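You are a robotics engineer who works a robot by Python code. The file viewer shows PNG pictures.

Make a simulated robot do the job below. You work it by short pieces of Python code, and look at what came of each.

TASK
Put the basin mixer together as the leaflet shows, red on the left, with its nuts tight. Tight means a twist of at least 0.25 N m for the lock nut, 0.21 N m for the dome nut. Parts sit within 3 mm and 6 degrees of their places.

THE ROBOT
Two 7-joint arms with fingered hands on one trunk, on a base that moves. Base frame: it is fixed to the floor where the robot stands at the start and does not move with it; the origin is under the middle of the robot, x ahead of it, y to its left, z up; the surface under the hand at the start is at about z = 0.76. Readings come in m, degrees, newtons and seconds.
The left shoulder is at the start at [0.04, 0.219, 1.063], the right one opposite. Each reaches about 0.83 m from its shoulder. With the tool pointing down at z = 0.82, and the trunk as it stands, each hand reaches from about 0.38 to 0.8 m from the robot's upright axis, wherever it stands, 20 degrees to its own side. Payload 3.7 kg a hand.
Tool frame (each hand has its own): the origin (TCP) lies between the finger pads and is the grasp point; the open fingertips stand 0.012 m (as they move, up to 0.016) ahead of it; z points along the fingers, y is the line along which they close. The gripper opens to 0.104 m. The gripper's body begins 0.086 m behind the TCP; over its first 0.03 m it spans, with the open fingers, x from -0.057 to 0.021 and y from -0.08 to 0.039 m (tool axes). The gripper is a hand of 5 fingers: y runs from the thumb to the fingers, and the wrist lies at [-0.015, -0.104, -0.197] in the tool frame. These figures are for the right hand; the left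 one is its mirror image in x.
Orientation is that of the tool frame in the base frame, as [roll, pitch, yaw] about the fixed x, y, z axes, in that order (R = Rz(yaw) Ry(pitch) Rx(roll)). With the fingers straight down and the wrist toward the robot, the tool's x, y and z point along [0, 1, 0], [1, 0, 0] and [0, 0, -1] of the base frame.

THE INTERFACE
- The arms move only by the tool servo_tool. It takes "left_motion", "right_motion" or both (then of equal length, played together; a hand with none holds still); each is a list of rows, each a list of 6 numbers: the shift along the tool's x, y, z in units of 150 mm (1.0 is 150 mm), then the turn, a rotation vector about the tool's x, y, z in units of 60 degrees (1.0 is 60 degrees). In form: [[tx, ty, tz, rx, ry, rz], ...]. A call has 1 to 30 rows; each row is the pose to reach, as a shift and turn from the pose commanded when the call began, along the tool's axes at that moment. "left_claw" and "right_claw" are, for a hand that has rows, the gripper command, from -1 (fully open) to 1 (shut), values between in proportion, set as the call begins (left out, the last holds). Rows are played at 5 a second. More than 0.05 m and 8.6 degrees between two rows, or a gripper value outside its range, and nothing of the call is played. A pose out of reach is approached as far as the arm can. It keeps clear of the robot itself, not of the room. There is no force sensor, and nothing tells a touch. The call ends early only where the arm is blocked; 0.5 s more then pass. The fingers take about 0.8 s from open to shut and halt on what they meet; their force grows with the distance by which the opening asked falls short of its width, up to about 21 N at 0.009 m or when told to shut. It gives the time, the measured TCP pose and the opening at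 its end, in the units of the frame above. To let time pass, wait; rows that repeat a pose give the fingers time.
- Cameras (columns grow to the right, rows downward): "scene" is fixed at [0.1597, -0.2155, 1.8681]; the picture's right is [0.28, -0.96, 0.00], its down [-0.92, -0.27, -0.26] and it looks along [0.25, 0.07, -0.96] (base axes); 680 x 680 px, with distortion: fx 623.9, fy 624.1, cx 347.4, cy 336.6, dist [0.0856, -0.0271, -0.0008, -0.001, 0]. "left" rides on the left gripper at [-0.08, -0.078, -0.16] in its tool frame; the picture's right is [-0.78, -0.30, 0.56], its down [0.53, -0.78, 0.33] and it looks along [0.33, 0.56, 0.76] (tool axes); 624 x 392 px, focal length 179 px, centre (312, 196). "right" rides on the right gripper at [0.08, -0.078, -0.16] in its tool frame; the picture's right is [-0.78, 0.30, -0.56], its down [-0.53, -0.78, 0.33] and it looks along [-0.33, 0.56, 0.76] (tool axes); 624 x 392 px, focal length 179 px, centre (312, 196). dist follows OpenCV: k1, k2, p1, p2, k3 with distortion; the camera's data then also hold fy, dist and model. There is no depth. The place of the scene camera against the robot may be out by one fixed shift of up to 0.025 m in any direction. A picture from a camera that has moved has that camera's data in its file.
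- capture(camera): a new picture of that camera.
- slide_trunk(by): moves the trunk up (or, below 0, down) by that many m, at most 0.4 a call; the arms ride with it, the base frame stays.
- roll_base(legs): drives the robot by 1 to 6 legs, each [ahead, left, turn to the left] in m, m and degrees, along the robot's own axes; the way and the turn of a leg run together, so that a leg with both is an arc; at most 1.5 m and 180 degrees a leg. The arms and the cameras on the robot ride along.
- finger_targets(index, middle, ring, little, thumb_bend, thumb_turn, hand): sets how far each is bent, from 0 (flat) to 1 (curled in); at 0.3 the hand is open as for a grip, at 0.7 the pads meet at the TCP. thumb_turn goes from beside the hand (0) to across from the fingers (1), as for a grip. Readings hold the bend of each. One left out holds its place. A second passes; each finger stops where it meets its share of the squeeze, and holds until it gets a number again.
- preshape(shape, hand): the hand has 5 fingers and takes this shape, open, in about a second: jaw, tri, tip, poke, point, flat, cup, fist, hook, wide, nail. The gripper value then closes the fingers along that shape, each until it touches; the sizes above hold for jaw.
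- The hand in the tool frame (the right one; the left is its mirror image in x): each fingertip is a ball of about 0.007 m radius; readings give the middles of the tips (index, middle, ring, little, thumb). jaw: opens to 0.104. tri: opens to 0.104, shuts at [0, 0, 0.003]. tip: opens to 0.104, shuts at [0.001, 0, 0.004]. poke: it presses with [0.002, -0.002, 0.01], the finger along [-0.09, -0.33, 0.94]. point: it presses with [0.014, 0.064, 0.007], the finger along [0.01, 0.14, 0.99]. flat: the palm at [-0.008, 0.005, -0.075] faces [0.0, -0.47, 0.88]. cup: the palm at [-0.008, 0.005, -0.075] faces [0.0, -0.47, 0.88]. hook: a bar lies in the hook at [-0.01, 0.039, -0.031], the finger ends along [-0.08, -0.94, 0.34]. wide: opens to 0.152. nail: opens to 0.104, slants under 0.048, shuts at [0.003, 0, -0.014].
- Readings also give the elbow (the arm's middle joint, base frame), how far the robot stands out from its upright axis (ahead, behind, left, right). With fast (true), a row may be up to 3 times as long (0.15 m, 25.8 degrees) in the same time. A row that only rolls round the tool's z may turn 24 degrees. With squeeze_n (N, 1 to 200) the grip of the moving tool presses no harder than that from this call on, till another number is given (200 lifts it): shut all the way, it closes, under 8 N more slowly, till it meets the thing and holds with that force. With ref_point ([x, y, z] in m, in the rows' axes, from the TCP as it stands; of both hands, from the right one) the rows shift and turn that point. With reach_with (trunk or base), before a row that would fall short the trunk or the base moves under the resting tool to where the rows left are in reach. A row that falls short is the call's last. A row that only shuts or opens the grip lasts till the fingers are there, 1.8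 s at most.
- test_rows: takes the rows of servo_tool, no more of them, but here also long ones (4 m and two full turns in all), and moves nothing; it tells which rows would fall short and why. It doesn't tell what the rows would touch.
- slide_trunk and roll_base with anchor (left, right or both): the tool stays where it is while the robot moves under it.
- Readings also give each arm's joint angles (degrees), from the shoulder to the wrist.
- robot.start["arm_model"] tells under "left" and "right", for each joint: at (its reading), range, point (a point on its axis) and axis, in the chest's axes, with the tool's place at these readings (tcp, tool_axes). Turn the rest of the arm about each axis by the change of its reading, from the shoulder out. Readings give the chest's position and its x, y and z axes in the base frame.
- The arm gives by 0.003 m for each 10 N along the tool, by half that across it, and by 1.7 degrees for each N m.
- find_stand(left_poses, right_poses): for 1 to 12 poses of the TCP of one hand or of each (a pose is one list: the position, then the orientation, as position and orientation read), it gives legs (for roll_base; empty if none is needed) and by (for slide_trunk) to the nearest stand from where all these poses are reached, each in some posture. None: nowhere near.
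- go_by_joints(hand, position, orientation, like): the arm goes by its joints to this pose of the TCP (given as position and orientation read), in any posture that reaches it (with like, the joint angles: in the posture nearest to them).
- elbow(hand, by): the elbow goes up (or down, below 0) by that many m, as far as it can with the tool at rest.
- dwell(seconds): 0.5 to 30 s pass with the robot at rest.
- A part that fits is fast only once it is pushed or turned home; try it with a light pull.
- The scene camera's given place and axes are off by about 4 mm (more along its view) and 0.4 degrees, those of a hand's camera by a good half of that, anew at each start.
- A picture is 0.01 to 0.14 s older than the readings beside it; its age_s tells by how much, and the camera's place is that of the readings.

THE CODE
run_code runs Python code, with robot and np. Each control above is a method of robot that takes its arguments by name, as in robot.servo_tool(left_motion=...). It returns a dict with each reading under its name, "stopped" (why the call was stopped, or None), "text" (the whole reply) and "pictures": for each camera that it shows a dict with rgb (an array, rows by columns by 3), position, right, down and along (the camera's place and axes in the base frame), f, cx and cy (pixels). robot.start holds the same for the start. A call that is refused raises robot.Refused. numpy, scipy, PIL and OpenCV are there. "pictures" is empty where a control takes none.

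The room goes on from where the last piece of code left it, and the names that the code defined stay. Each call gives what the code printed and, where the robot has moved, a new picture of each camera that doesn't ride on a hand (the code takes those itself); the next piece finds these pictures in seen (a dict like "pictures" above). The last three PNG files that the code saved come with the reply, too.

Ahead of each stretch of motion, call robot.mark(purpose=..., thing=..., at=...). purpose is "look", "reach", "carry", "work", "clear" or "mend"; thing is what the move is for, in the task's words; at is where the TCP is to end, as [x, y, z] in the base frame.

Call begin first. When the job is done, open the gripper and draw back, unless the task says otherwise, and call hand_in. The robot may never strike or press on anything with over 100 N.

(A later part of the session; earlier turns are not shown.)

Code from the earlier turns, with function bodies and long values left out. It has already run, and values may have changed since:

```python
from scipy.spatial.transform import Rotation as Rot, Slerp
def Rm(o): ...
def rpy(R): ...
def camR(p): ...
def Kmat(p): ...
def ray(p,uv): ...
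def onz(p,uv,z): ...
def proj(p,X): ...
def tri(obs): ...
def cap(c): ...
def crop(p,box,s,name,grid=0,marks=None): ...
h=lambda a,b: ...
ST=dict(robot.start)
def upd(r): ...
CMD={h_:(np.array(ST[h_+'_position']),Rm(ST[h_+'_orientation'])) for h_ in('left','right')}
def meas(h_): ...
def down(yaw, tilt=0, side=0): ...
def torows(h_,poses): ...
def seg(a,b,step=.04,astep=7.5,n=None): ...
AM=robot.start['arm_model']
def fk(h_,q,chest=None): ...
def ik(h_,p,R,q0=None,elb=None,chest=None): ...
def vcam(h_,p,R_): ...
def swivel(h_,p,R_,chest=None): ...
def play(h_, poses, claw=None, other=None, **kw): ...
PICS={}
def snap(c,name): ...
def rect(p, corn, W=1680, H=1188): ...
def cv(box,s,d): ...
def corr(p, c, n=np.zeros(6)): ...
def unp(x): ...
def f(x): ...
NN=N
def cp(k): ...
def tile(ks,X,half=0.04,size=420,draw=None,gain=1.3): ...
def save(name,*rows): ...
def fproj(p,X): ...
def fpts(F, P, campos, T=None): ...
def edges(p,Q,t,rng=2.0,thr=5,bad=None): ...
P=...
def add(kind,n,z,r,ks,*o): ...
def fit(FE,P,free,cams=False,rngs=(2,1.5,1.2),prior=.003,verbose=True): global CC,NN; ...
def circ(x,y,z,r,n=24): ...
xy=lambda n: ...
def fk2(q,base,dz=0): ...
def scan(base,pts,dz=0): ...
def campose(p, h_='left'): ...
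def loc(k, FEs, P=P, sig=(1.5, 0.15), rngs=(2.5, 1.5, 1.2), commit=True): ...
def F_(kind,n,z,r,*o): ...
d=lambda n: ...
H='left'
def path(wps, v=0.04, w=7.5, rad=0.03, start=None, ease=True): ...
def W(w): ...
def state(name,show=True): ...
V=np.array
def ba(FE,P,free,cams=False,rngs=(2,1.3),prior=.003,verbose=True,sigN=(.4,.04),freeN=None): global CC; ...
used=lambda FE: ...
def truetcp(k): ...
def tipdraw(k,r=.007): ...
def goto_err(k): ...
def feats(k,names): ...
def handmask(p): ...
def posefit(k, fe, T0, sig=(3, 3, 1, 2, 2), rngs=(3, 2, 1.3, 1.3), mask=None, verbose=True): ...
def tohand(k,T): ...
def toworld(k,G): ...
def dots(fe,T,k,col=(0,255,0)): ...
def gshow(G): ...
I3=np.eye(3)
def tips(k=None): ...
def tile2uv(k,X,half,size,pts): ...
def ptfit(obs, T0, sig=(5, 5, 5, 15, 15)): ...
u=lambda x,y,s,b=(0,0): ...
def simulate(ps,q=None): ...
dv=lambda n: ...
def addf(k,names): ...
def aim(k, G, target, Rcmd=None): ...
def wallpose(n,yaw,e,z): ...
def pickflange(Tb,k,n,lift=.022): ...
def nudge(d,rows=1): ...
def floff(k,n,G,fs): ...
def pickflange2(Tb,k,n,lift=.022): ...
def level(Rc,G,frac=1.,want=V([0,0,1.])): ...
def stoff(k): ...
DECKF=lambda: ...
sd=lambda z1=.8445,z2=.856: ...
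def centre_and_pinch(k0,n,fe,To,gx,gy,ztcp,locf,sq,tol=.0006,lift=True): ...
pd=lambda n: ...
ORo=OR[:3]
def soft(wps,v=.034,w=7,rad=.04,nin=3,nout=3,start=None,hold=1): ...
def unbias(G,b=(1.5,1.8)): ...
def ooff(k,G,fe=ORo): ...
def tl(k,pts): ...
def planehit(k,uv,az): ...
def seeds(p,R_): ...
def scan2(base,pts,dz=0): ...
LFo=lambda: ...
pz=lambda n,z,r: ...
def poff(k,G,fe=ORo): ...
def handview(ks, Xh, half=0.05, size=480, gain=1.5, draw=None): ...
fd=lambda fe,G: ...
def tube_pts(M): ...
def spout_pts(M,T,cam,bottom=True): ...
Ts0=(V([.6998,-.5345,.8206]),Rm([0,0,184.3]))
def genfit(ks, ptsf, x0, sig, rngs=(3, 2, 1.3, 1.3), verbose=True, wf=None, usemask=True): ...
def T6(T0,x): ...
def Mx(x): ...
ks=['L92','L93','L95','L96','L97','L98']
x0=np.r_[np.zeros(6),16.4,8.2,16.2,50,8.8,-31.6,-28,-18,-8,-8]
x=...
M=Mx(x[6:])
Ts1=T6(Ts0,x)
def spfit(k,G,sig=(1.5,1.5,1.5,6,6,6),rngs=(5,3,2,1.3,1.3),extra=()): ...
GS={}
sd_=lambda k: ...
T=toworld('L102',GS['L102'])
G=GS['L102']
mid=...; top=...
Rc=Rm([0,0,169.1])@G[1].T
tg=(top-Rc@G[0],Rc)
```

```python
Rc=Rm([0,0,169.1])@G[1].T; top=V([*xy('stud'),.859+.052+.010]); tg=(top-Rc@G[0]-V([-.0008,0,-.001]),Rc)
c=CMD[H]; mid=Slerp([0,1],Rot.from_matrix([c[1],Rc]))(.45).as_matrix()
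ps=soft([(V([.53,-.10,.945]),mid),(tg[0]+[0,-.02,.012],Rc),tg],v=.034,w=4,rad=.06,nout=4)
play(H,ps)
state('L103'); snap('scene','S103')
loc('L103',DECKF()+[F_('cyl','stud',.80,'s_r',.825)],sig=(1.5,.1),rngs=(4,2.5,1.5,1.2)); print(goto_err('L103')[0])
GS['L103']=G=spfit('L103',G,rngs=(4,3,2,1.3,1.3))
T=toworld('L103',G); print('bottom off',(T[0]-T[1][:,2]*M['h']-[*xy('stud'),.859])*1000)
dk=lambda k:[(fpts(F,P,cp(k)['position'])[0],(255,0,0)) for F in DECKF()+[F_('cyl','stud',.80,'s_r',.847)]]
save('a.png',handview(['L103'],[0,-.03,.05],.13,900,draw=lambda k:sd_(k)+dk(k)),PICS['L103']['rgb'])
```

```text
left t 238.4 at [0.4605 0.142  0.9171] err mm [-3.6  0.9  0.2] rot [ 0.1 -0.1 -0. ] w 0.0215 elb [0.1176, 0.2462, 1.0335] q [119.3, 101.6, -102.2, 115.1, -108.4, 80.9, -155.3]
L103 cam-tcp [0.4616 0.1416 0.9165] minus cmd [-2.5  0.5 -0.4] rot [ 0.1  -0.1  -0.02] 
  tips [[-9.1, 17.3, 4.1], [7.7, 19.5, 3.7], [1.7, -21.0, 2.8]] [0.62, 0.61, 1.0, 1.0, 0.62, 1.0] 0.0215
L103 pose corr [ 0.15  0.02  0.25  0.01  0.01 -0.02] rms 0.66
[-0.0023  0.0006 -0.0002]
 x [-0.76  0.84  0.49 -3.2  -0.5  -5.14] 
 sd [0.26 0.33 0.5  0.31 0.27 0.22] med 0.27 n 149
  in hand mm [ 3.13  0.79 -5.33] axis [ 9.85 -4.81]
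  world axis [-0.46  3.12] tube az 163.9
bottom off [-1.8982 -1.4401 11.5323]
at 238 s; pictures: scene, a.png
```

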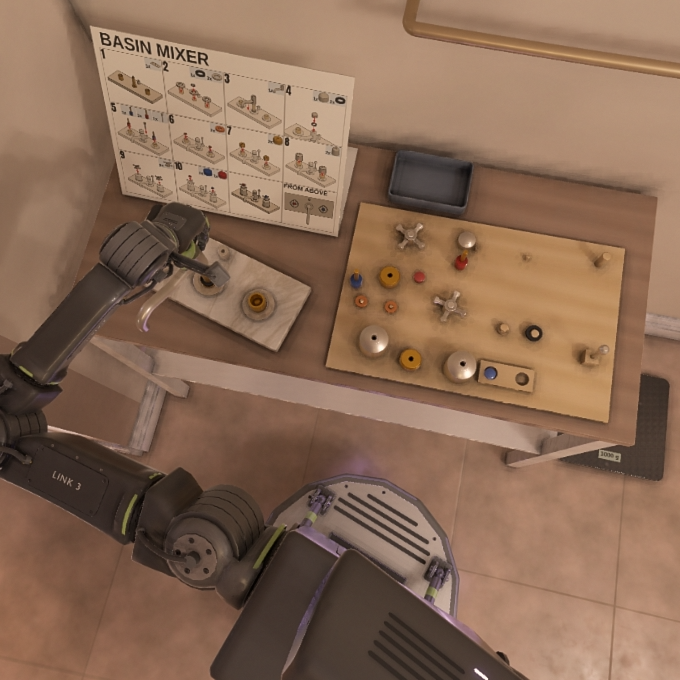

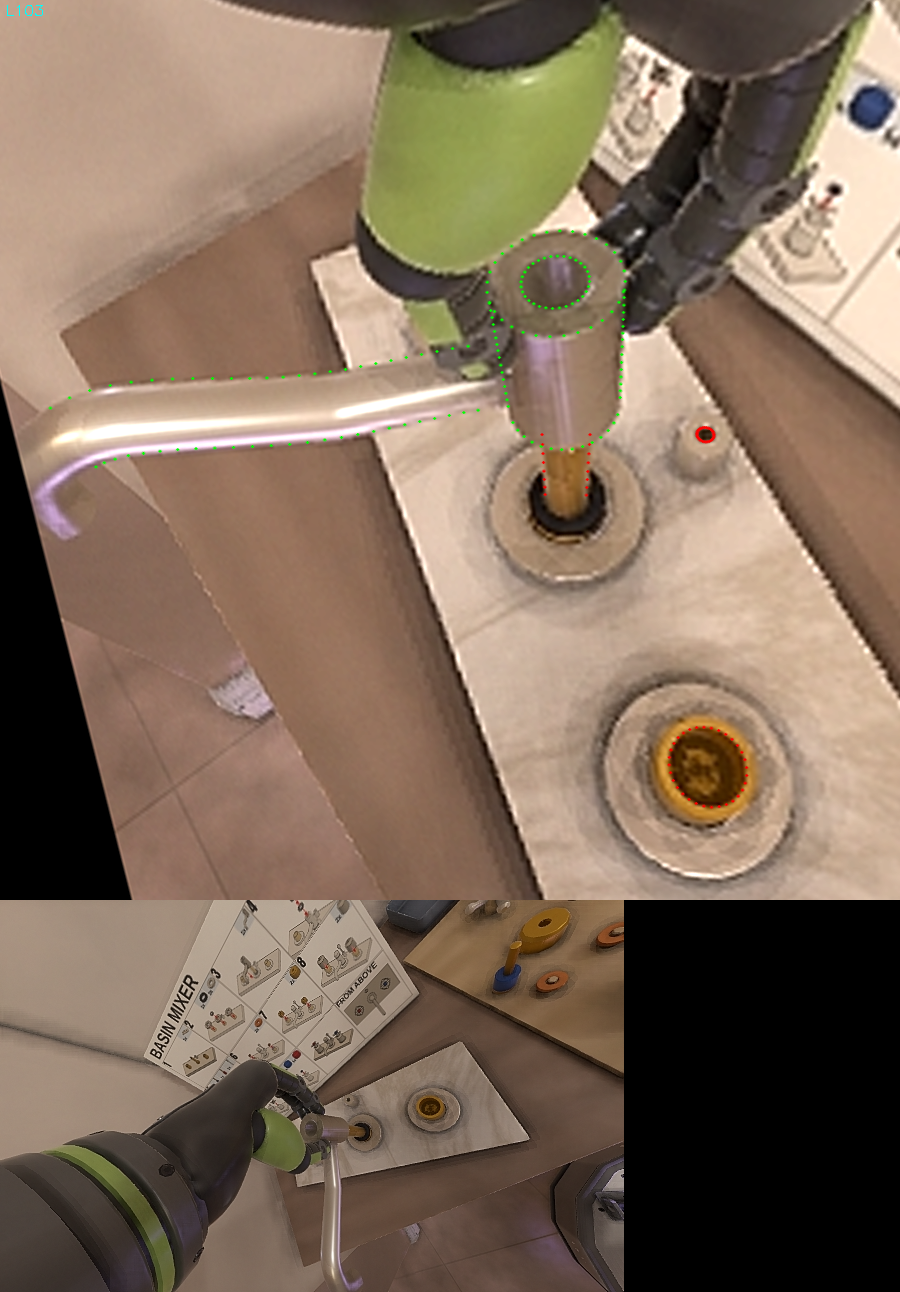

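```python
def aimR(k,G,Rwant,target,local=V([0,0,0.])):
    # commanded pose giving the part orientation Rwant, with its point 'local' at target
    e,Re=goto_err(k); Rt=Rwant@G[1].T; return (V(target)-Rt@(G[0]+G[1]@local)-e,Re.T@Rt)
bot=V([0,0,-M['h']])
def spoff(k,G,z=None):
    state(k,False); loc(k,DECKF(),sig=(1.,.06)); G=GS[k]=spfit(k,G,sig=(1,1,.7,4,4,4),rngs=(3,2,1.3,1.3)); T=toworld(k,G)
    print(' top off',(T[0]-[*xy('stud'),0])*1000,'bottom off',(T[0]+T[1]@bot-[*xy('stud'),0])*1000); return G
tg=aimR('L103',G,Rm([0,0,169.1]),[*xy('stud'),.8625],bot); tg2=(tg[0]-[0,0,.0095],tg[1])
play(H,path([tg],v=.006,w=1.5)+path([tg2],v=.005,start=tg)+[tg2])
G=spoff('L104',G)
save('a.png',handview(['L104'],[0,-.03,.05],.11,900,draw=lambda k:sd_(k)+dk(k)))
```

```text
left t 240.7 at [0.4656 0.1411 0.8996] err mm [-1.   1.2  0.3] rot [-0.  0. -0.] w 0.0218 elb [0.128, 0.2493, 1.0425] q [116.1, 99.5, -104.0, 116.8, -114.5, 81.4, -146.8]
L104 pose corr [ 1.13 -0.36  0.65 -0.01 -0.01  0.01] rms 0.58
 x [ 0.32 -0.29  0.07  1.25  0.06  1.62] 
 sd [0.2  0.33 0.42 0.3  0.28 0.22] med 0.27 n 149
  in hand mm [ 2.83  1.07 -5.48] axis [ 8.62 -4.86]
  world axis [ 0.16 -1.09] tube az 170.7
 top off [  1.4605  -0.2334 904.303 ] bottom off [  1.3191   0.7536 852.4484]
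at 241 s; pictures: scene, a.png
```

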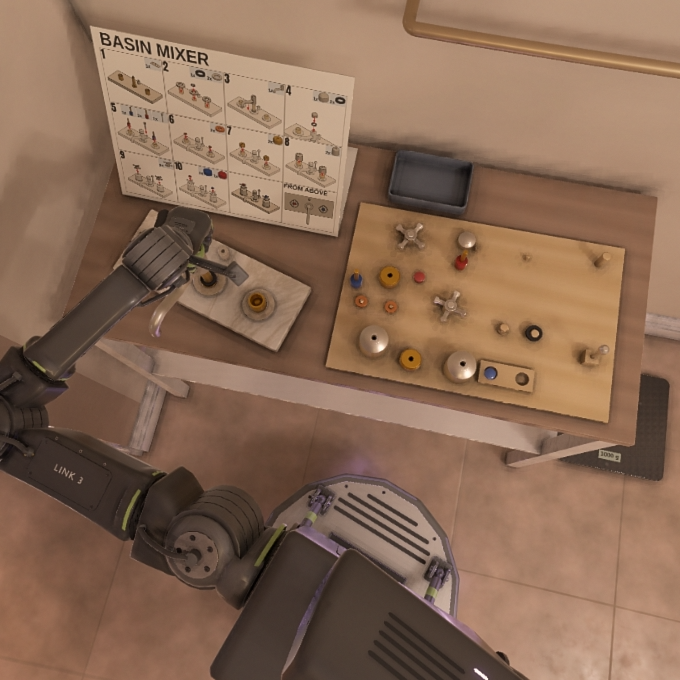

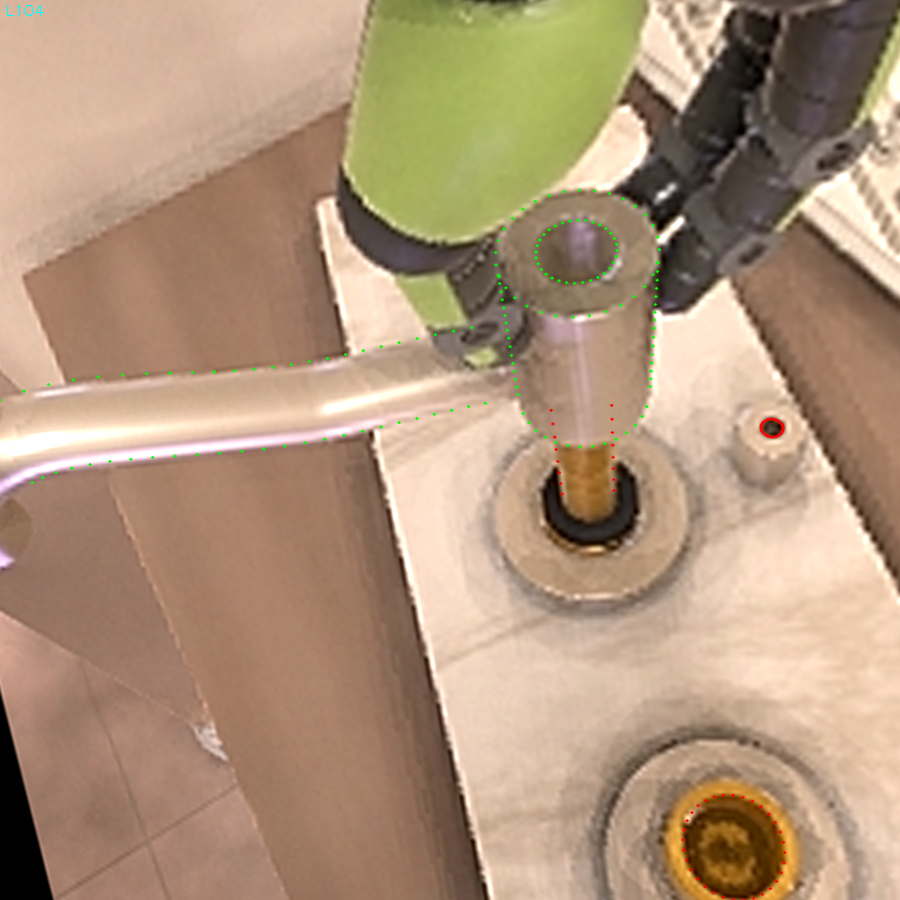

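```python
c=CMD[H]; Rn=Rot.from_rotvec(np.radians([-.7,0,-1])).as_matrix()@c[1]; d=V([-.0012,-.0001,0])
play(H,[(c[0]+d+[0,0,z],Rn) for z in (-.001,-.003,-.006,-.009,-.012,-.015,-.015)])
G=spoff('L105',G)
save('a.png',handview(['L105'],[0,-.03,.05],.11,900,draw=lambda k:sd_(k)+dk(k)))
```

```text
left t 242.4 at [0.4629 0.141  0.8843] err mm [-2.5  1.2 -0. ] rot [-0.1 -0.1  0.1] w 0.0221 elb [0.1256, 0.2498, 1.0383] q [114.6, 100.6, -105.2, 117.0, -114.9, 78.2, -147.1]
L105 pose corr [ 0.44 -0.32  0.21 -0.   -0.    0.01] rms 0.42
 x [ 0.29  0.03  0.03  1.37 -0.1  -1.16] 
 sd [0.21 0.32 0.43 0.29 0.3  0.23] med 0.26 n 145
  in hand mm [ 2.85  1.36 -5.54] axis [ 7.27 -5.09]
  world axis [ 0.04 -1.86] tube az 168.6
 top off [  0.8062  -0.3983 889.3814] bottom off [  0.7703   1.2854 837.5445]
at 242 s; pictures: scene, a.png
```

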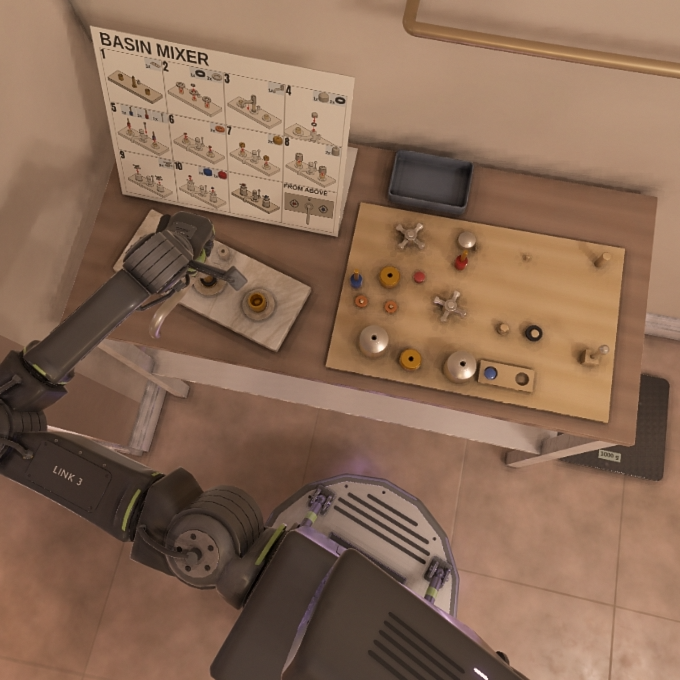

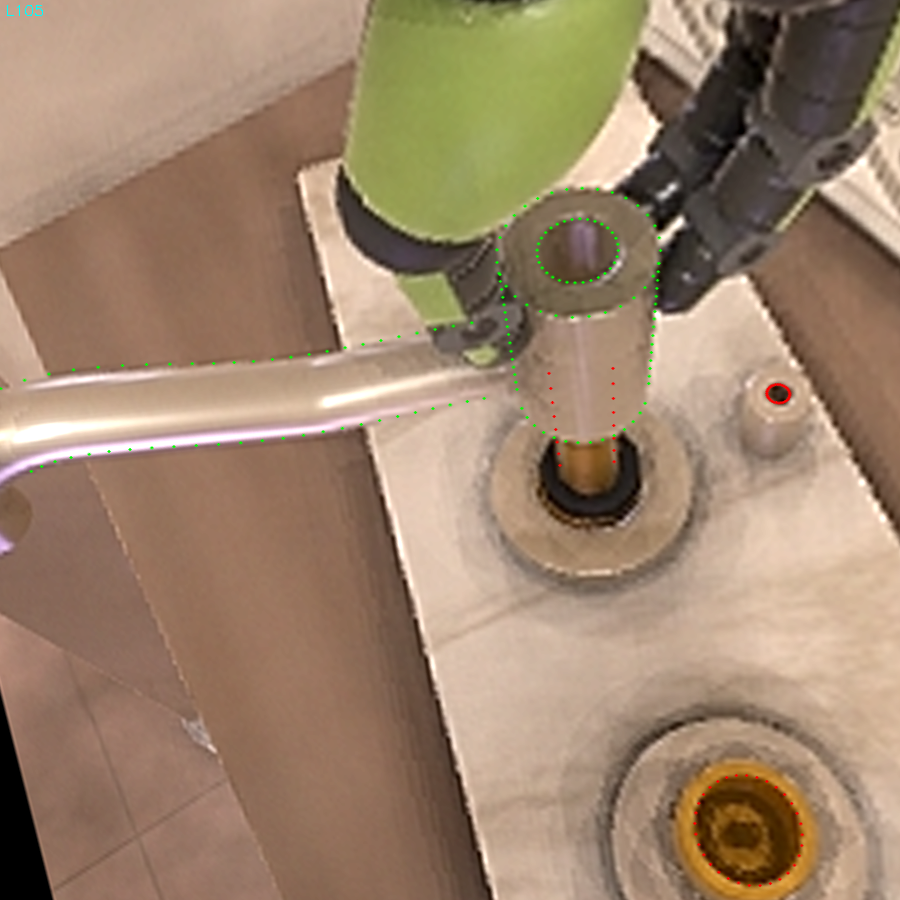

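```python
c=CMD[H]; Rn=Rot.from_rotvec(np.radians([-1.0,0,0])).as_matrix()@c[1]; d=V([-.0004,.0003,0])
play(H,[(c[0]+d+[0,0,z],Rn) for z in (-.003,-.008,-.014,-.020,-.026,-.032,-.036,-.039,-.039)])
G=spoff('L106',G)
save('a.png',handview(['L106'],[0,-.03,.04],.10,900,draw=lambda k:sd_(k)+dk(k)))
```

```text
left t 244.3 at [0.4641 0.1419 0.8465] err mm [-0.9  1.8  1.2] rot [-0.  -0.   0.1] w 0.0233 elb [0.1146, 0.2491, 1.0327] q [116.0, 102.0, -113.7, 116.7, -118.5, 71.6, -145.3]
L106 pose corr [-0.43  0.8   0.04  0.    0.    0.01] rms 0.42
 x [-0.26  0.26  0.77 -1.47 -0.22 -0.7 ] 
 sd [0.2  0.31 0.42 0.28 0.27 0.22] med 0.27 n 146
  in hand mm [ 3.23  1.06 -6.24] axis [ 8.73 -5.19]
  world axis [-0.18  0.64] tube az 168.0
 top off [  0.817    1.1813 852.3007] bottom off [  0.9789   0.6062 800.44  ]
at 244 s; pictures: scene, a.png
```

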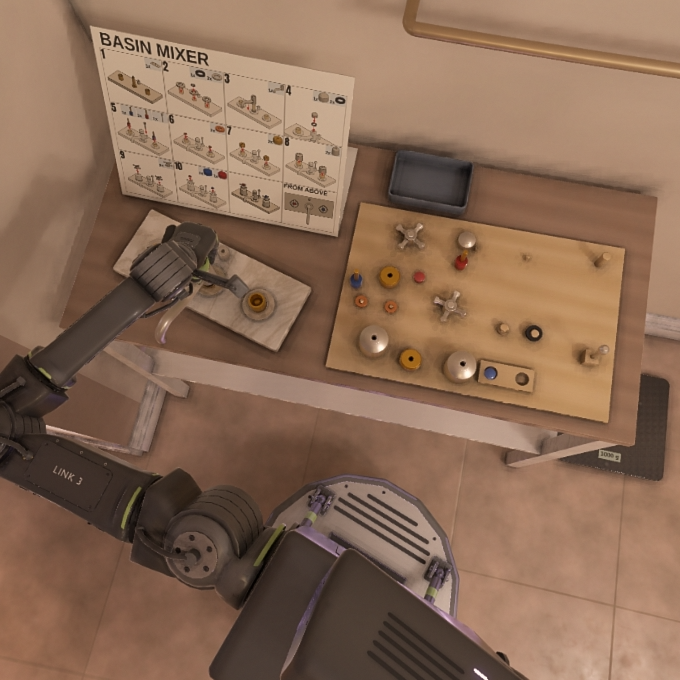

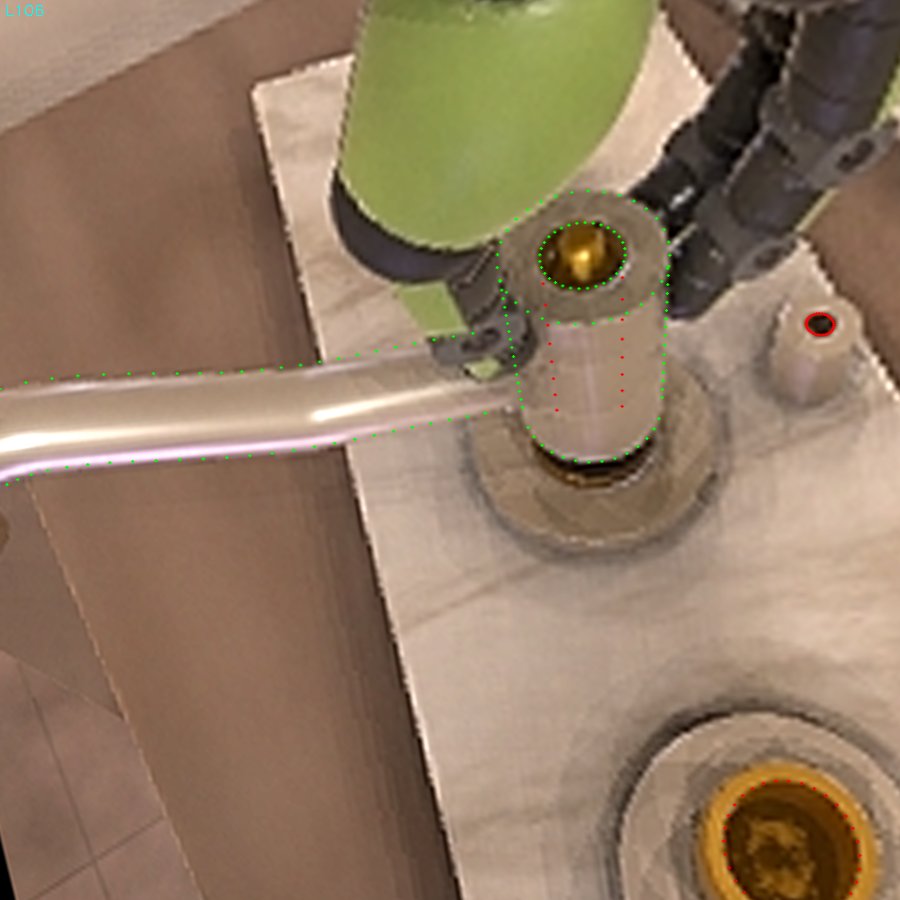

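```python
robot.mark(purpose='work',thing='spout',at=[0.464,0.142,0.837])
c=CMD[H]; Rn=Rot.from_rotvec(np.radians([0,0,1.])).as_matrix()@c[1]; d=V([0,0,0])
play(H,[(c[0]+d+[0,0,z],Rn) for z in (-.003,-.006,-.009,-.011,-.011)])
G=spoff('L107',G); print(goto_err('L107')[0])
save('a.png',handview(['L106','L107'],[0,-.01,.03],.06,700,draw=lambda k:sd_(k)+dk(k)))
```

```text
left t 245.4 at [0.4639 0.142  0.8395] err mm [-1.1  1.9  5.2] rot [-0.1 -0.5  0. ] w 0.0233 elb [0.1146, 0.2491, 1.0327] q [115.0, 101.9, -114.5, 116.7, -119.8, 70.3, -143.5]
L107 pose corr [ 0.03 -0.81  1.22 -0.   -0.    0.01] rms 0.58
 x [ 0.44  0.31 -0.1  -0.21  1.08  0.84] 
 sd [0.21 0.31 0.43 0.29 0.28 0.23] med 0.28 n 143
  in hand mm [ 3.48  1.53 -6.14] axis [ 8.85 -4.11]
  world axis [0.44 0.95] tube az 169.6
 top off [  1.6031   1.6543 844.9107] bottom off [  1.2086   0.7964 793.055 ]
[0.0001 0.0015 0.0042]
at 245 s; pictures: scene, a.png
```

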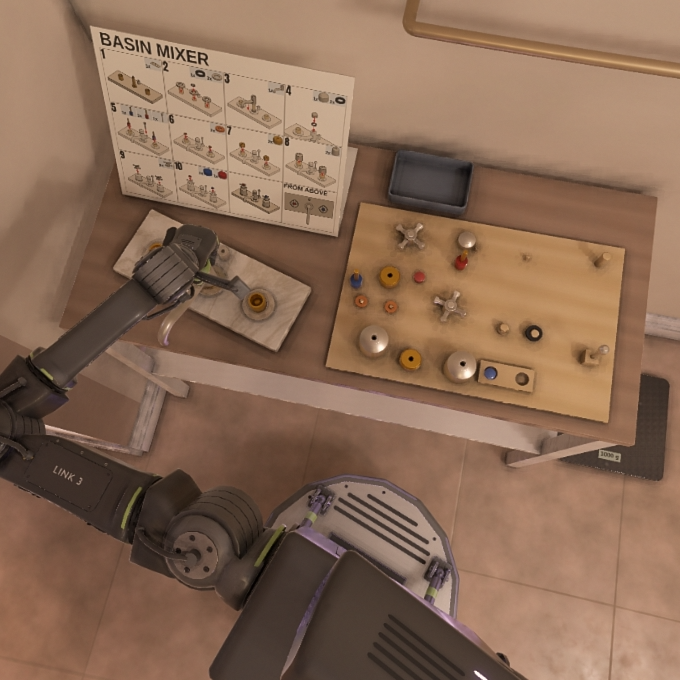

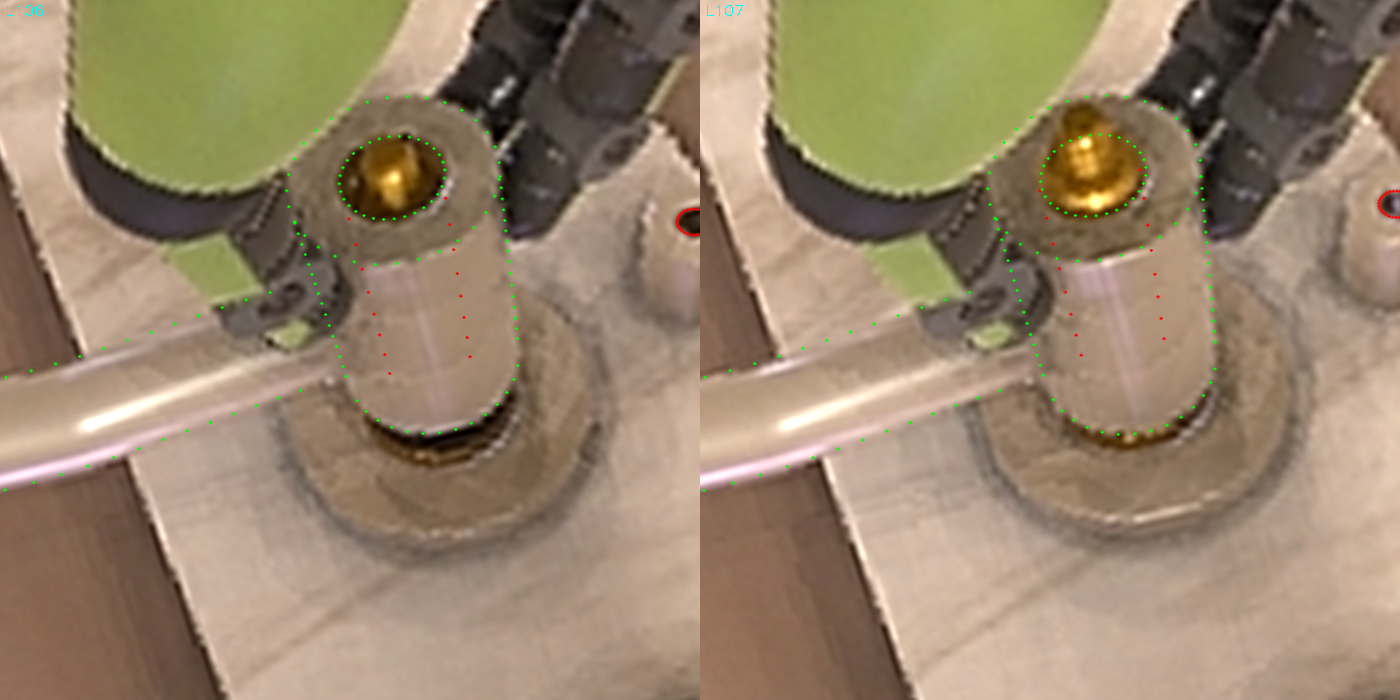

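```python
c=CMD[H]; play(H,[(c[0]+[0,0,z],c[1]) for z in (-.002,-.004,-.004)])
G=spoff('L108',G); print(goto_err('L108')[0])
save('a.png',handview(['L107','L108'],[0,-.01,.03],.06,700,draw=lambda k:sd_(k)+dk(k)))
```

```text
left t 246.2 at [0.4642 0.1422 0.8396] err mm [-0.8  2.1  9.3] rot [ 0.  -0.6  0. ] w 0.0233 elb [0.1143, 0.2496, 1.0367] q [114.8, 101.8, -114.6, 116.6, -120.1, 69.9, -143.2]
L108 pose corr [-0.47 -0.45  0.23 -0.    0.    0.01] rms 0.4
 x [-0.22  0.28 -0.07  0.13  0.07 -0.26] 
 sd [0.21 0.31 0.44 0.28 0.27 0.22] med 0.29 n 142
  in hand mm [ 3.76  1.35 -6.02] axis [ 8.71 -4.04]
  world axis [0.27 0.73] tube az 169.5
 top off [  1.6136   1.8025 844.4557] bottom off [  1.37     1.1409 792.5962]
[0.0004 0.0014 0.0078]
at 246 s; pictures: scene, a.png
```

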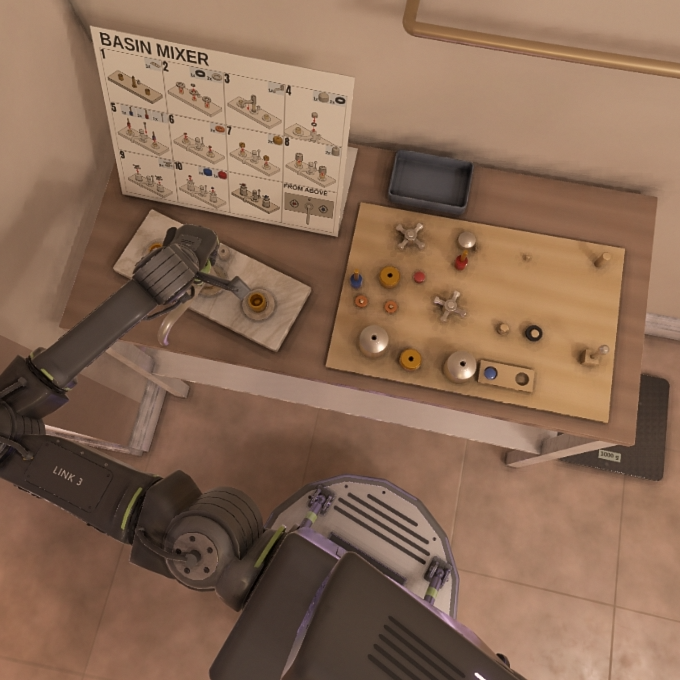

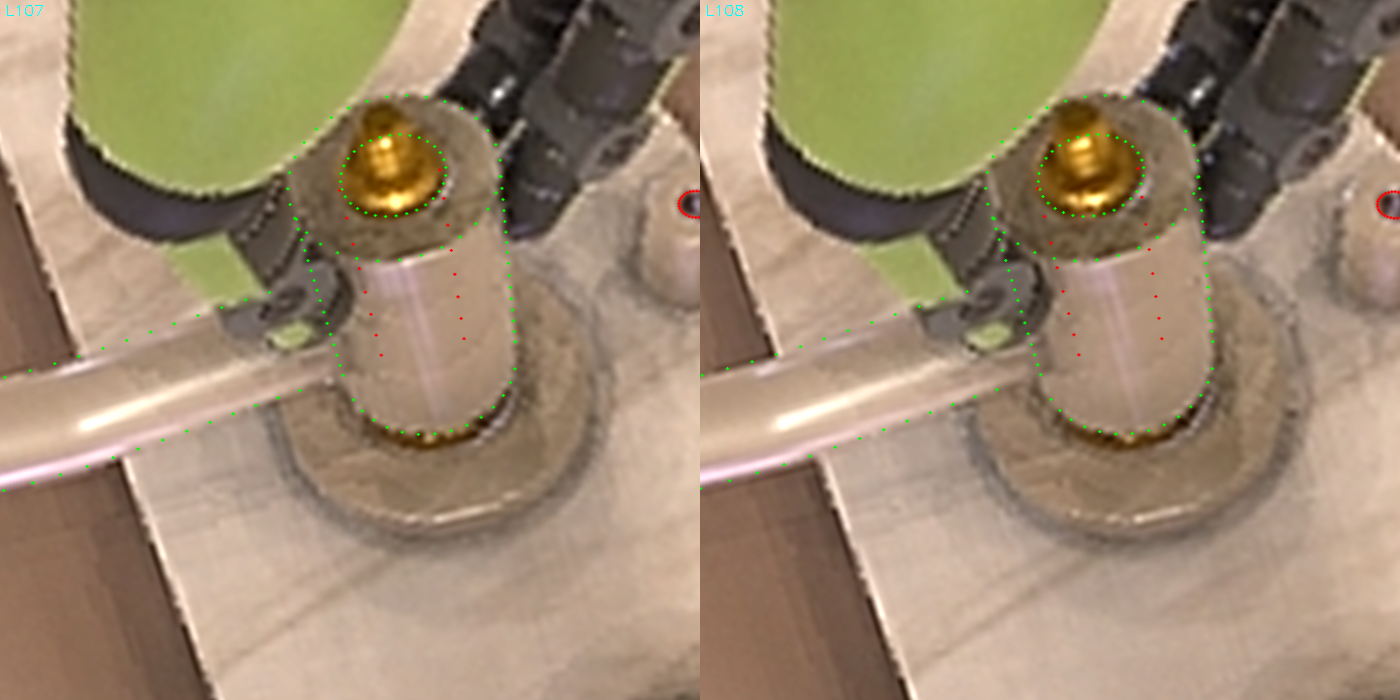

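```python
robot.mark(purpose='clear',thing='spout',at=[0.465,0.13,0.90])
c=CMD[H]; play(H,[(c[0]+[0,0.001,.007],c[1])]); play(H,[CMD[H]],claw=W(.050))
c=CMD[H]; play(H,path([(c[0]+[0,0,.045],c[1]),(V([.468,.11,.905]),down(8))],v=.03,w=6),claw=W(.042))
state('L109'); snap('scene','S109'); loc('L109',DECKF(),sig=(1.,.06))
def spworld(ks,T0,sig=(1,1,1,1,1,4)):
    x=genfit(ks,lambda x,kk:spout_pts(M,T6(T0,x),cp(kk)['position']),np.zeros(6),sig,(3,2,1.3,1.3)); T=T6(T0,x)
    print('  top',T[0],'axis',np.degrees(T[1][:2,2]).round(2),'tube az',(np.degrees(np.arctan2(T[1][1,0],T[1][0,0]))%360).round(1)); return T
TSP=spworld(['L109'],toworld('L108',G))
save('a.png',tile(['L109','S109'],TSP[0]+[-.05,0.01,-.02],half=.11,size=750,draw=None),np.hstack([tile([k],TSP[0]+[-.05,0.01,-.02],half=.11,size=750,draw=[(spout_pts(M,TSP,cp(k)['position'])[0],(0,255,0))]) for k in ['L109','S109']]))
```

```text
left t 246.8 at [0.464  0.1425 0.8393] err mm [-1.   1.4  2. ] rot [-0.3 -0.1 -0.1] w 0.0226 elb [0.1134, 0.2473, 1.0347] q [114.7, 102.0, -113.9, 116.7, -119.3, 70.6, -143.8]
left t 248.3 at [0.4626 0.1417 0.8379] err mm [-2.4  0.6  0.6] rot [-0.2  0.2 -0.2] w 0.0506 elb [0.1162, 0.2498, 1.0324] q [114.5, 101.8, -114.0, 116.6, -119.2, 70.6, -143.7]
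left t 249.9 at [0.4646 0.1117 0.9065] err mm [-3.4  1.7  1.5] rot [ 0.1 -0.2 -0. ] w 0.0418 elb [0.1106, 0.2487, 1.0334] q [119.3, 102.9, -105.4, 120.9, -112.9, 76.1, -139.1]
L109 cam-tcp [0.4663 0.1105 0.9057] minus cmd [-1.7  0.5  0.7] rot [ 0.1  -0.27  0.02] 
  tips [[-9.4, 28.0, 4.3], [8.9, 28.5, 3.9], [-0.3, -29.4, 2.5]] [0.54, 0.54, 0.95, 0.96, 0.53, 1.0] 0.0418
L109 pose corr [-0.18 -0.08 -0.04  0.    0.01 -0.03] rms 0.68
 x [-0.59  0.07  0.12 -0.21 -0.23  2.91] 
 sd [0.27 0.4  0.69 0.38 0.37 0.26] med 0.28 n 147
  top [0.4664 0.1446 0.8446] axis [-0.    0.95] tube az 172.4
at 250 s; pictures: scene, a.png
```

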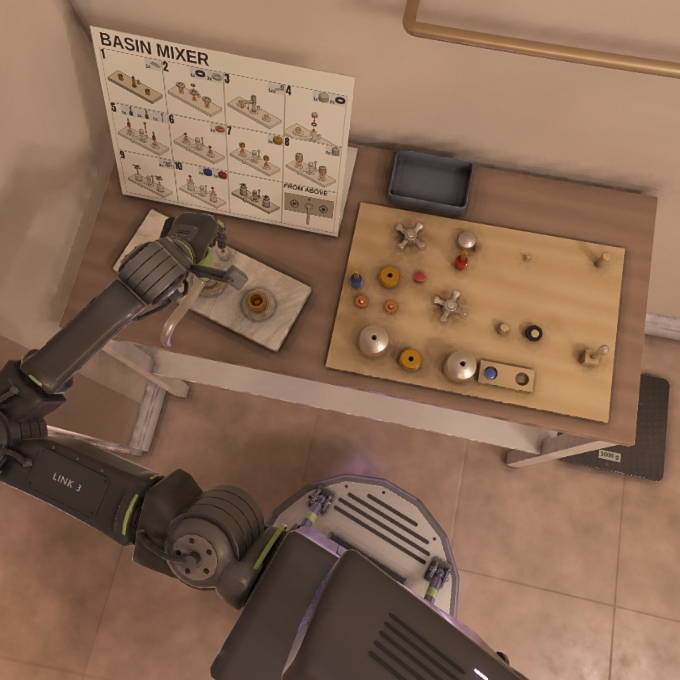

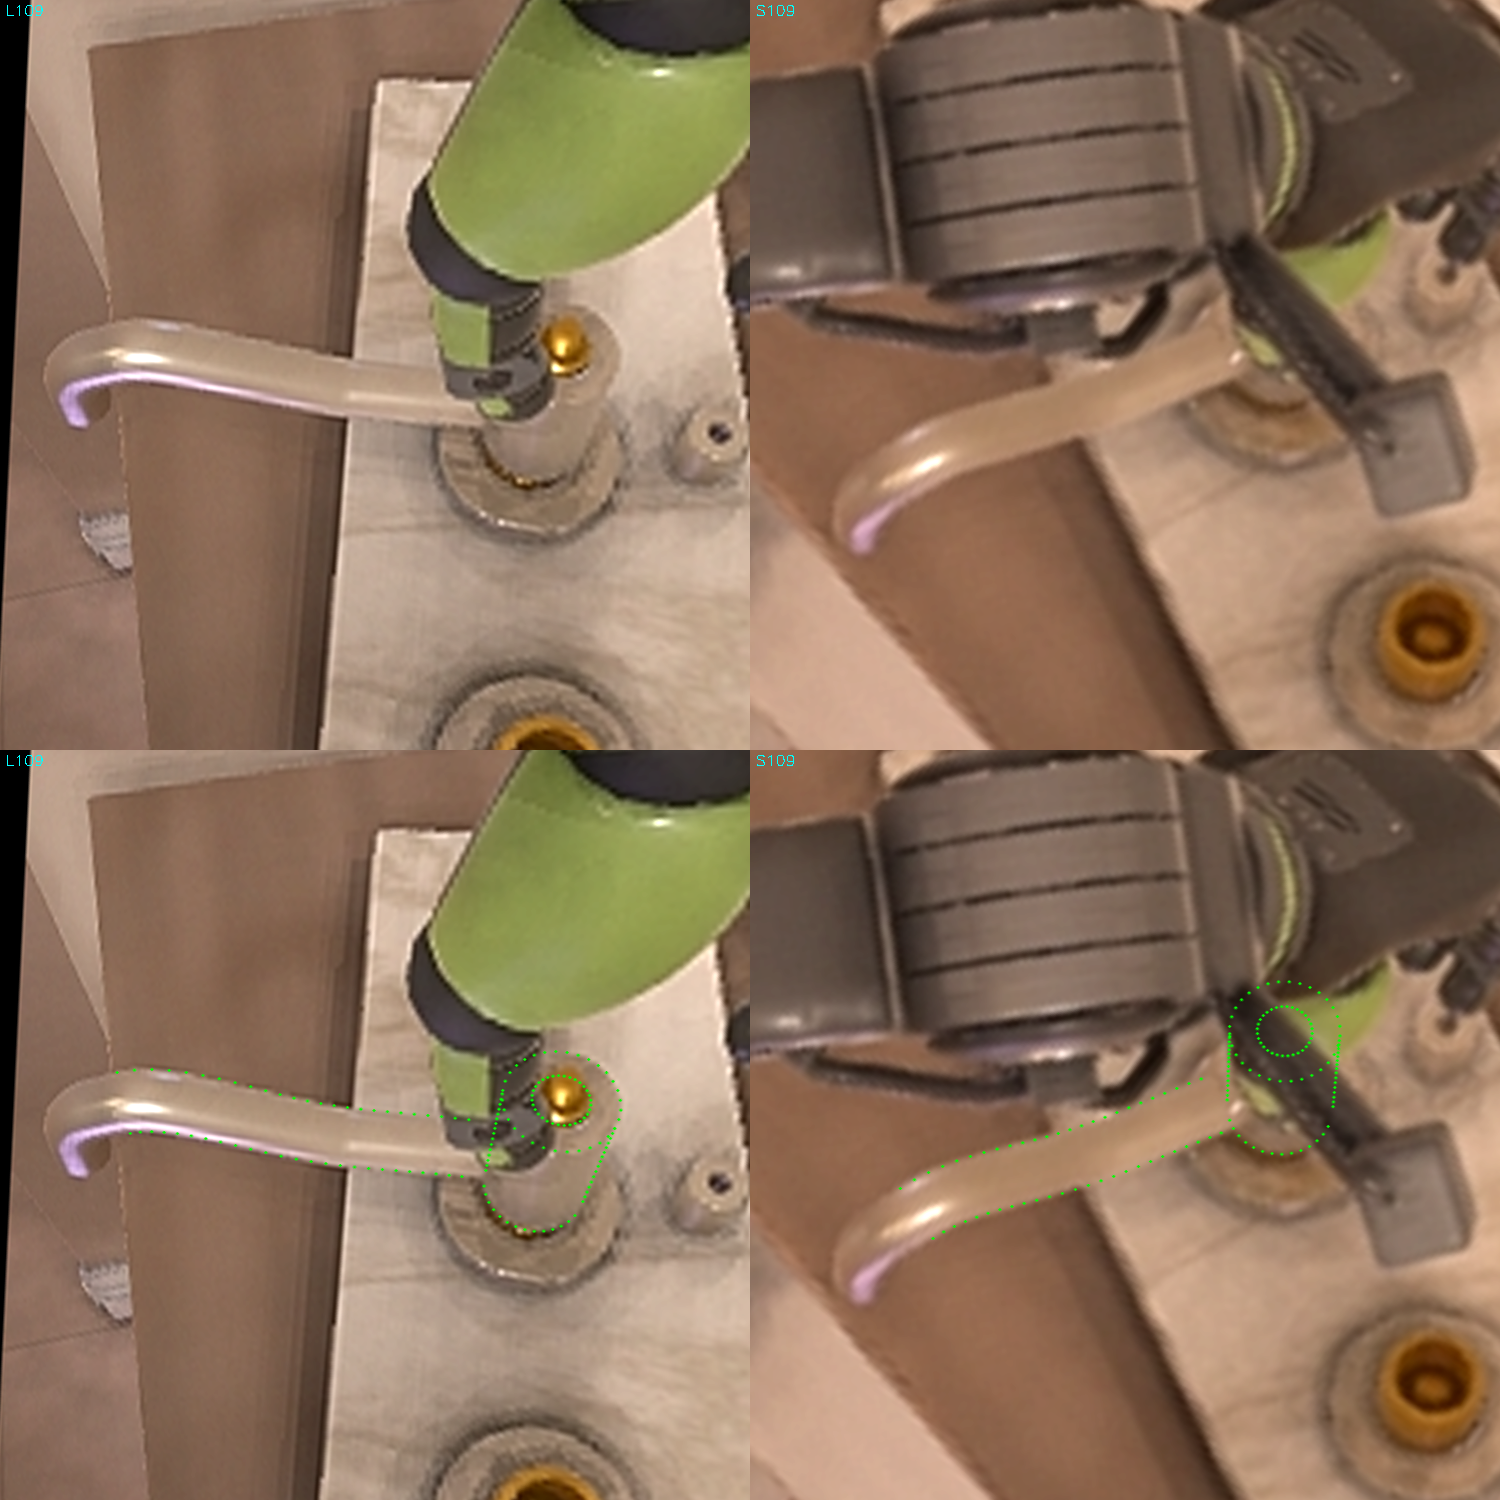

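```python
robot.mark(purpose='reach',thing='O-ring',at=[0.5335,-0.448,0.783])
Rg=down(10,-1.5); tg=(V([.5335,-.4470,.803]),Rg)
ps=path([(V([.51,-.12,.91]),down(9)),(V([.5335,-.41,.87]),Rg),tg],v=.045,rad=.05)+[tg]
simulate(ps); play(H,ps,claw=W(.042))
state('L110'); snap('scene','S110')
LFp=lambda:[F_('all','p2','p_z','p_r'),F_('all','p1','p_z','p_r')]+feats('',['shB'])
loc('L110',LFp(),sig=(1.,.06)); print(goto_err('L110')[0])
To=posefit('L110',ORo,(V([*xy('p2'),.7817]),I3),sig=(1.5,1.5,.3,1,1)); gshow(tohand('L110',To)); print(To[0])
save('a.png',handview(['L110'],[0,0,.02],.05,700,draw=lambda k:[(fpts(F,P,cp(k)['position'],To)[0],(0,255,0)) for F in ORo]+[(fpts(F,P,cp(k)['position'])[0],(255,0,0)) for F in LFp()]),PICS['L110']['rgb'])
```

```text
sim: rows 16 margin 19.0 elbow ymax 0.248 end q [  93.   -2. -107.   67. -117.   80.  -80.] [ 0.3738 -0.1702  1.0709]
left t 254.2 at [ 0.5302 -0.4469  0.8042] err mm [-3.3  0.1  1.2] rot [ 0.  -0.1 -0.2] w 0.0422 elb [0.379, -0.1693, 1.0799] q [94.0, -1.2, -107.5, 70.1, -116.2, 79.6, -78.6]
L110 cam-tcp [ 0.5309 -0.4473  0.8049] minus cmd [-2.6 -0.3  1.9] rot [ 0.03  0.03 -0.27] 
  tips [[-9.4, 28.0, 4.3], [8.9, 28.5, 3.9], [-0.3, -29.4, 2.5]] [0.54, 0.54, 0.95, 0.96, 0.53, 1.0] 0.0422
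L110 pose corr [-0.02 -1.1  -0.41 -0.01 -0.    0.01] rms 0.8
[-0.0026 -0.0014  0.0015]
 fit L110 d [1.5  1.11 0.09 0.09 0.02] sd [0.16 0.2  0.29 0.86 0.88] med 0.11 n 42
  in hand mm [ 0.52  4.13 22.62] axis [-0.07 -1.51]
[ 0.5343 -0.4473  0.7818]
at 254 s; pictures: scene, a.png
```

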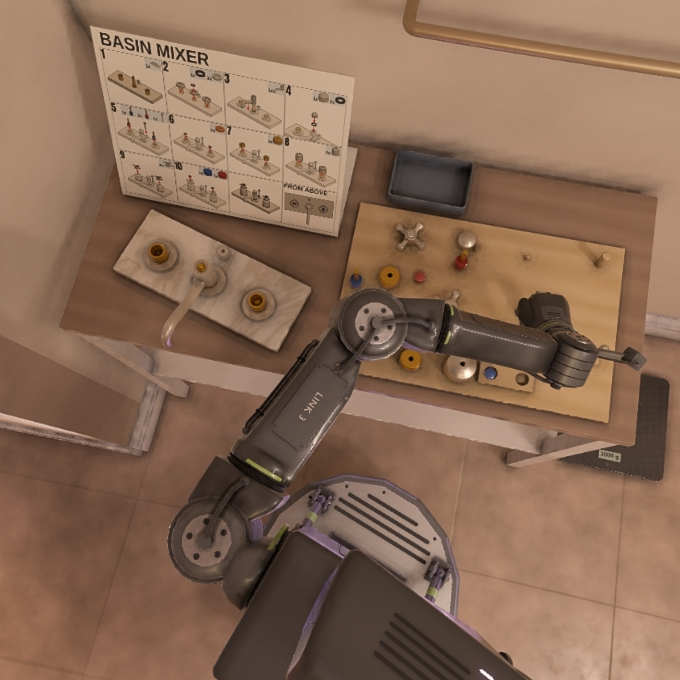

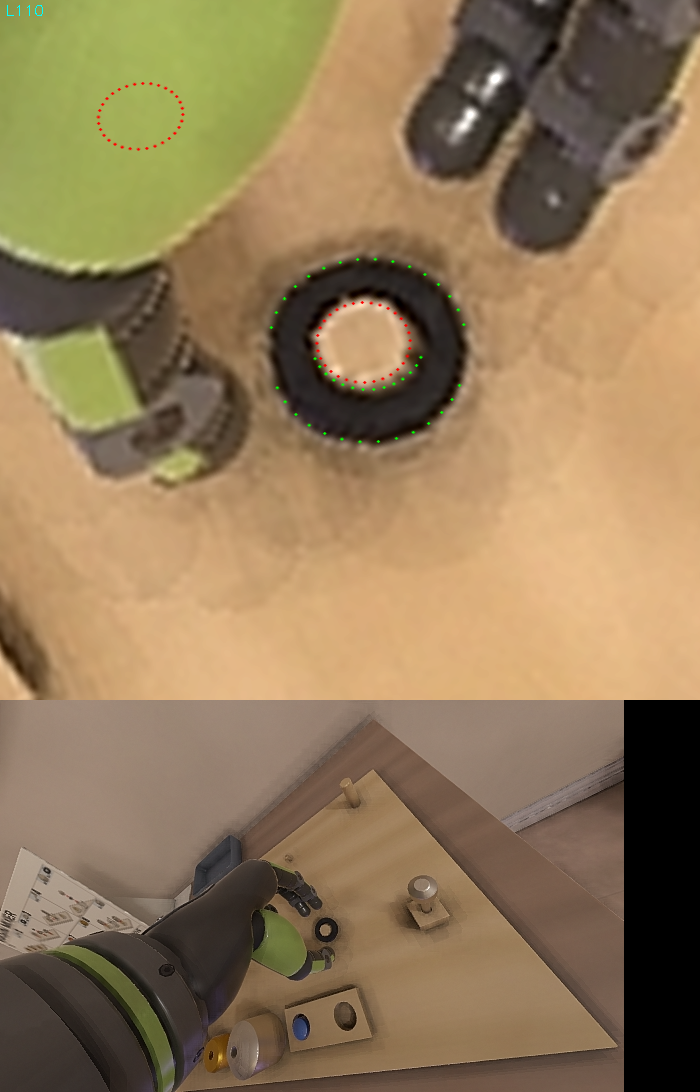

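```python
LFp=lambda:[F_('all','p2','p_z','p_r')]+feats('',['shB'])
NN['L110']=np.zeros(6); loc('L110',LFp(),sig=(.8,.06)); To=posefit('L110',ORo,To,sig=(1.5,1.5,.2,1,1)); gshow(tohand('L110',To))
tg=aim('L110',(V([.0002,.0004,.0011]),I3),To[0]); print(tg[0])
play(H,path([tg],v=.009)+[tg],claw=W(.040))
state('L111'); loc('L111',LFp(),sig=(.8,.06)); To=posefit('L111',ORo,To,sig=(1,1,.2,1,1)); gshow(tohand('L111',To)); print(truetcp('L111')[0],campose(PICS['L111'])[0])
save('a.png',handview(['L111'],[0,0,.003],.04,700,draw=lambda k:[(fpts(F,P,cp(k)['position'],To)[0],(0,255,0)) for F in ORo]+tipdraw(k)))
```

```text
L110 pose corr [-0.02 -1.08 -0.39 -0.01 -0.    0.01] rms 1.01
 fit L110 d [0.02 0.01 0.02 0.07 0.04] sd [0.15 0.17 0.2  0.86 0.88] med 0.12 n 42
  in hand mm [ 0.52  4.15 22.61] axis [-0.15 -1.48]
[ 0.5366 -0.4461  0.7814]
left t 255.3 at [ 0.5323 -0.4452  0.783 ] err mm [-4.3  0.9  1.6] rot [-0.   0.  -0.2] w 0.0404 elb [0.3787, -0.1727, 1.0658] q [91.9, -1.4, -108.8, 68.6, -117.6, 77.7, -78.2]
L111 cam-tcp [ 0.5357 -0.4454  0.7816] minus cmd [-0.9  0.8  0.2] rot [ 0.12 -0.08 -0.3 ] 
  tips [[-8.7, 26.9, 3.8], [9.2, 26.9, 3.3], [-0.1, -27.7, 3.4]] [0.55, 0.55, 0.95, 0.96, 0.54, 1.0] 0.0404
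L111 pose corr [-0.81  0.06  0.34  0.    0.    0.01] rms 1.21
 fit L111 d [ 0.12  0.37  0.04  0.23 -0.05] sd [0.14 0.16 0.2  0.8  0.86] med 0.13 n 42
  in hand mm [-1.53 -0.68  0.09] axis [-0.28 -1.46]
[ 0.5348 -0.4453  0.7819] [ 0.5357 -0.4454  0.7816]
at 255 s; pictures: scene, a.png
```

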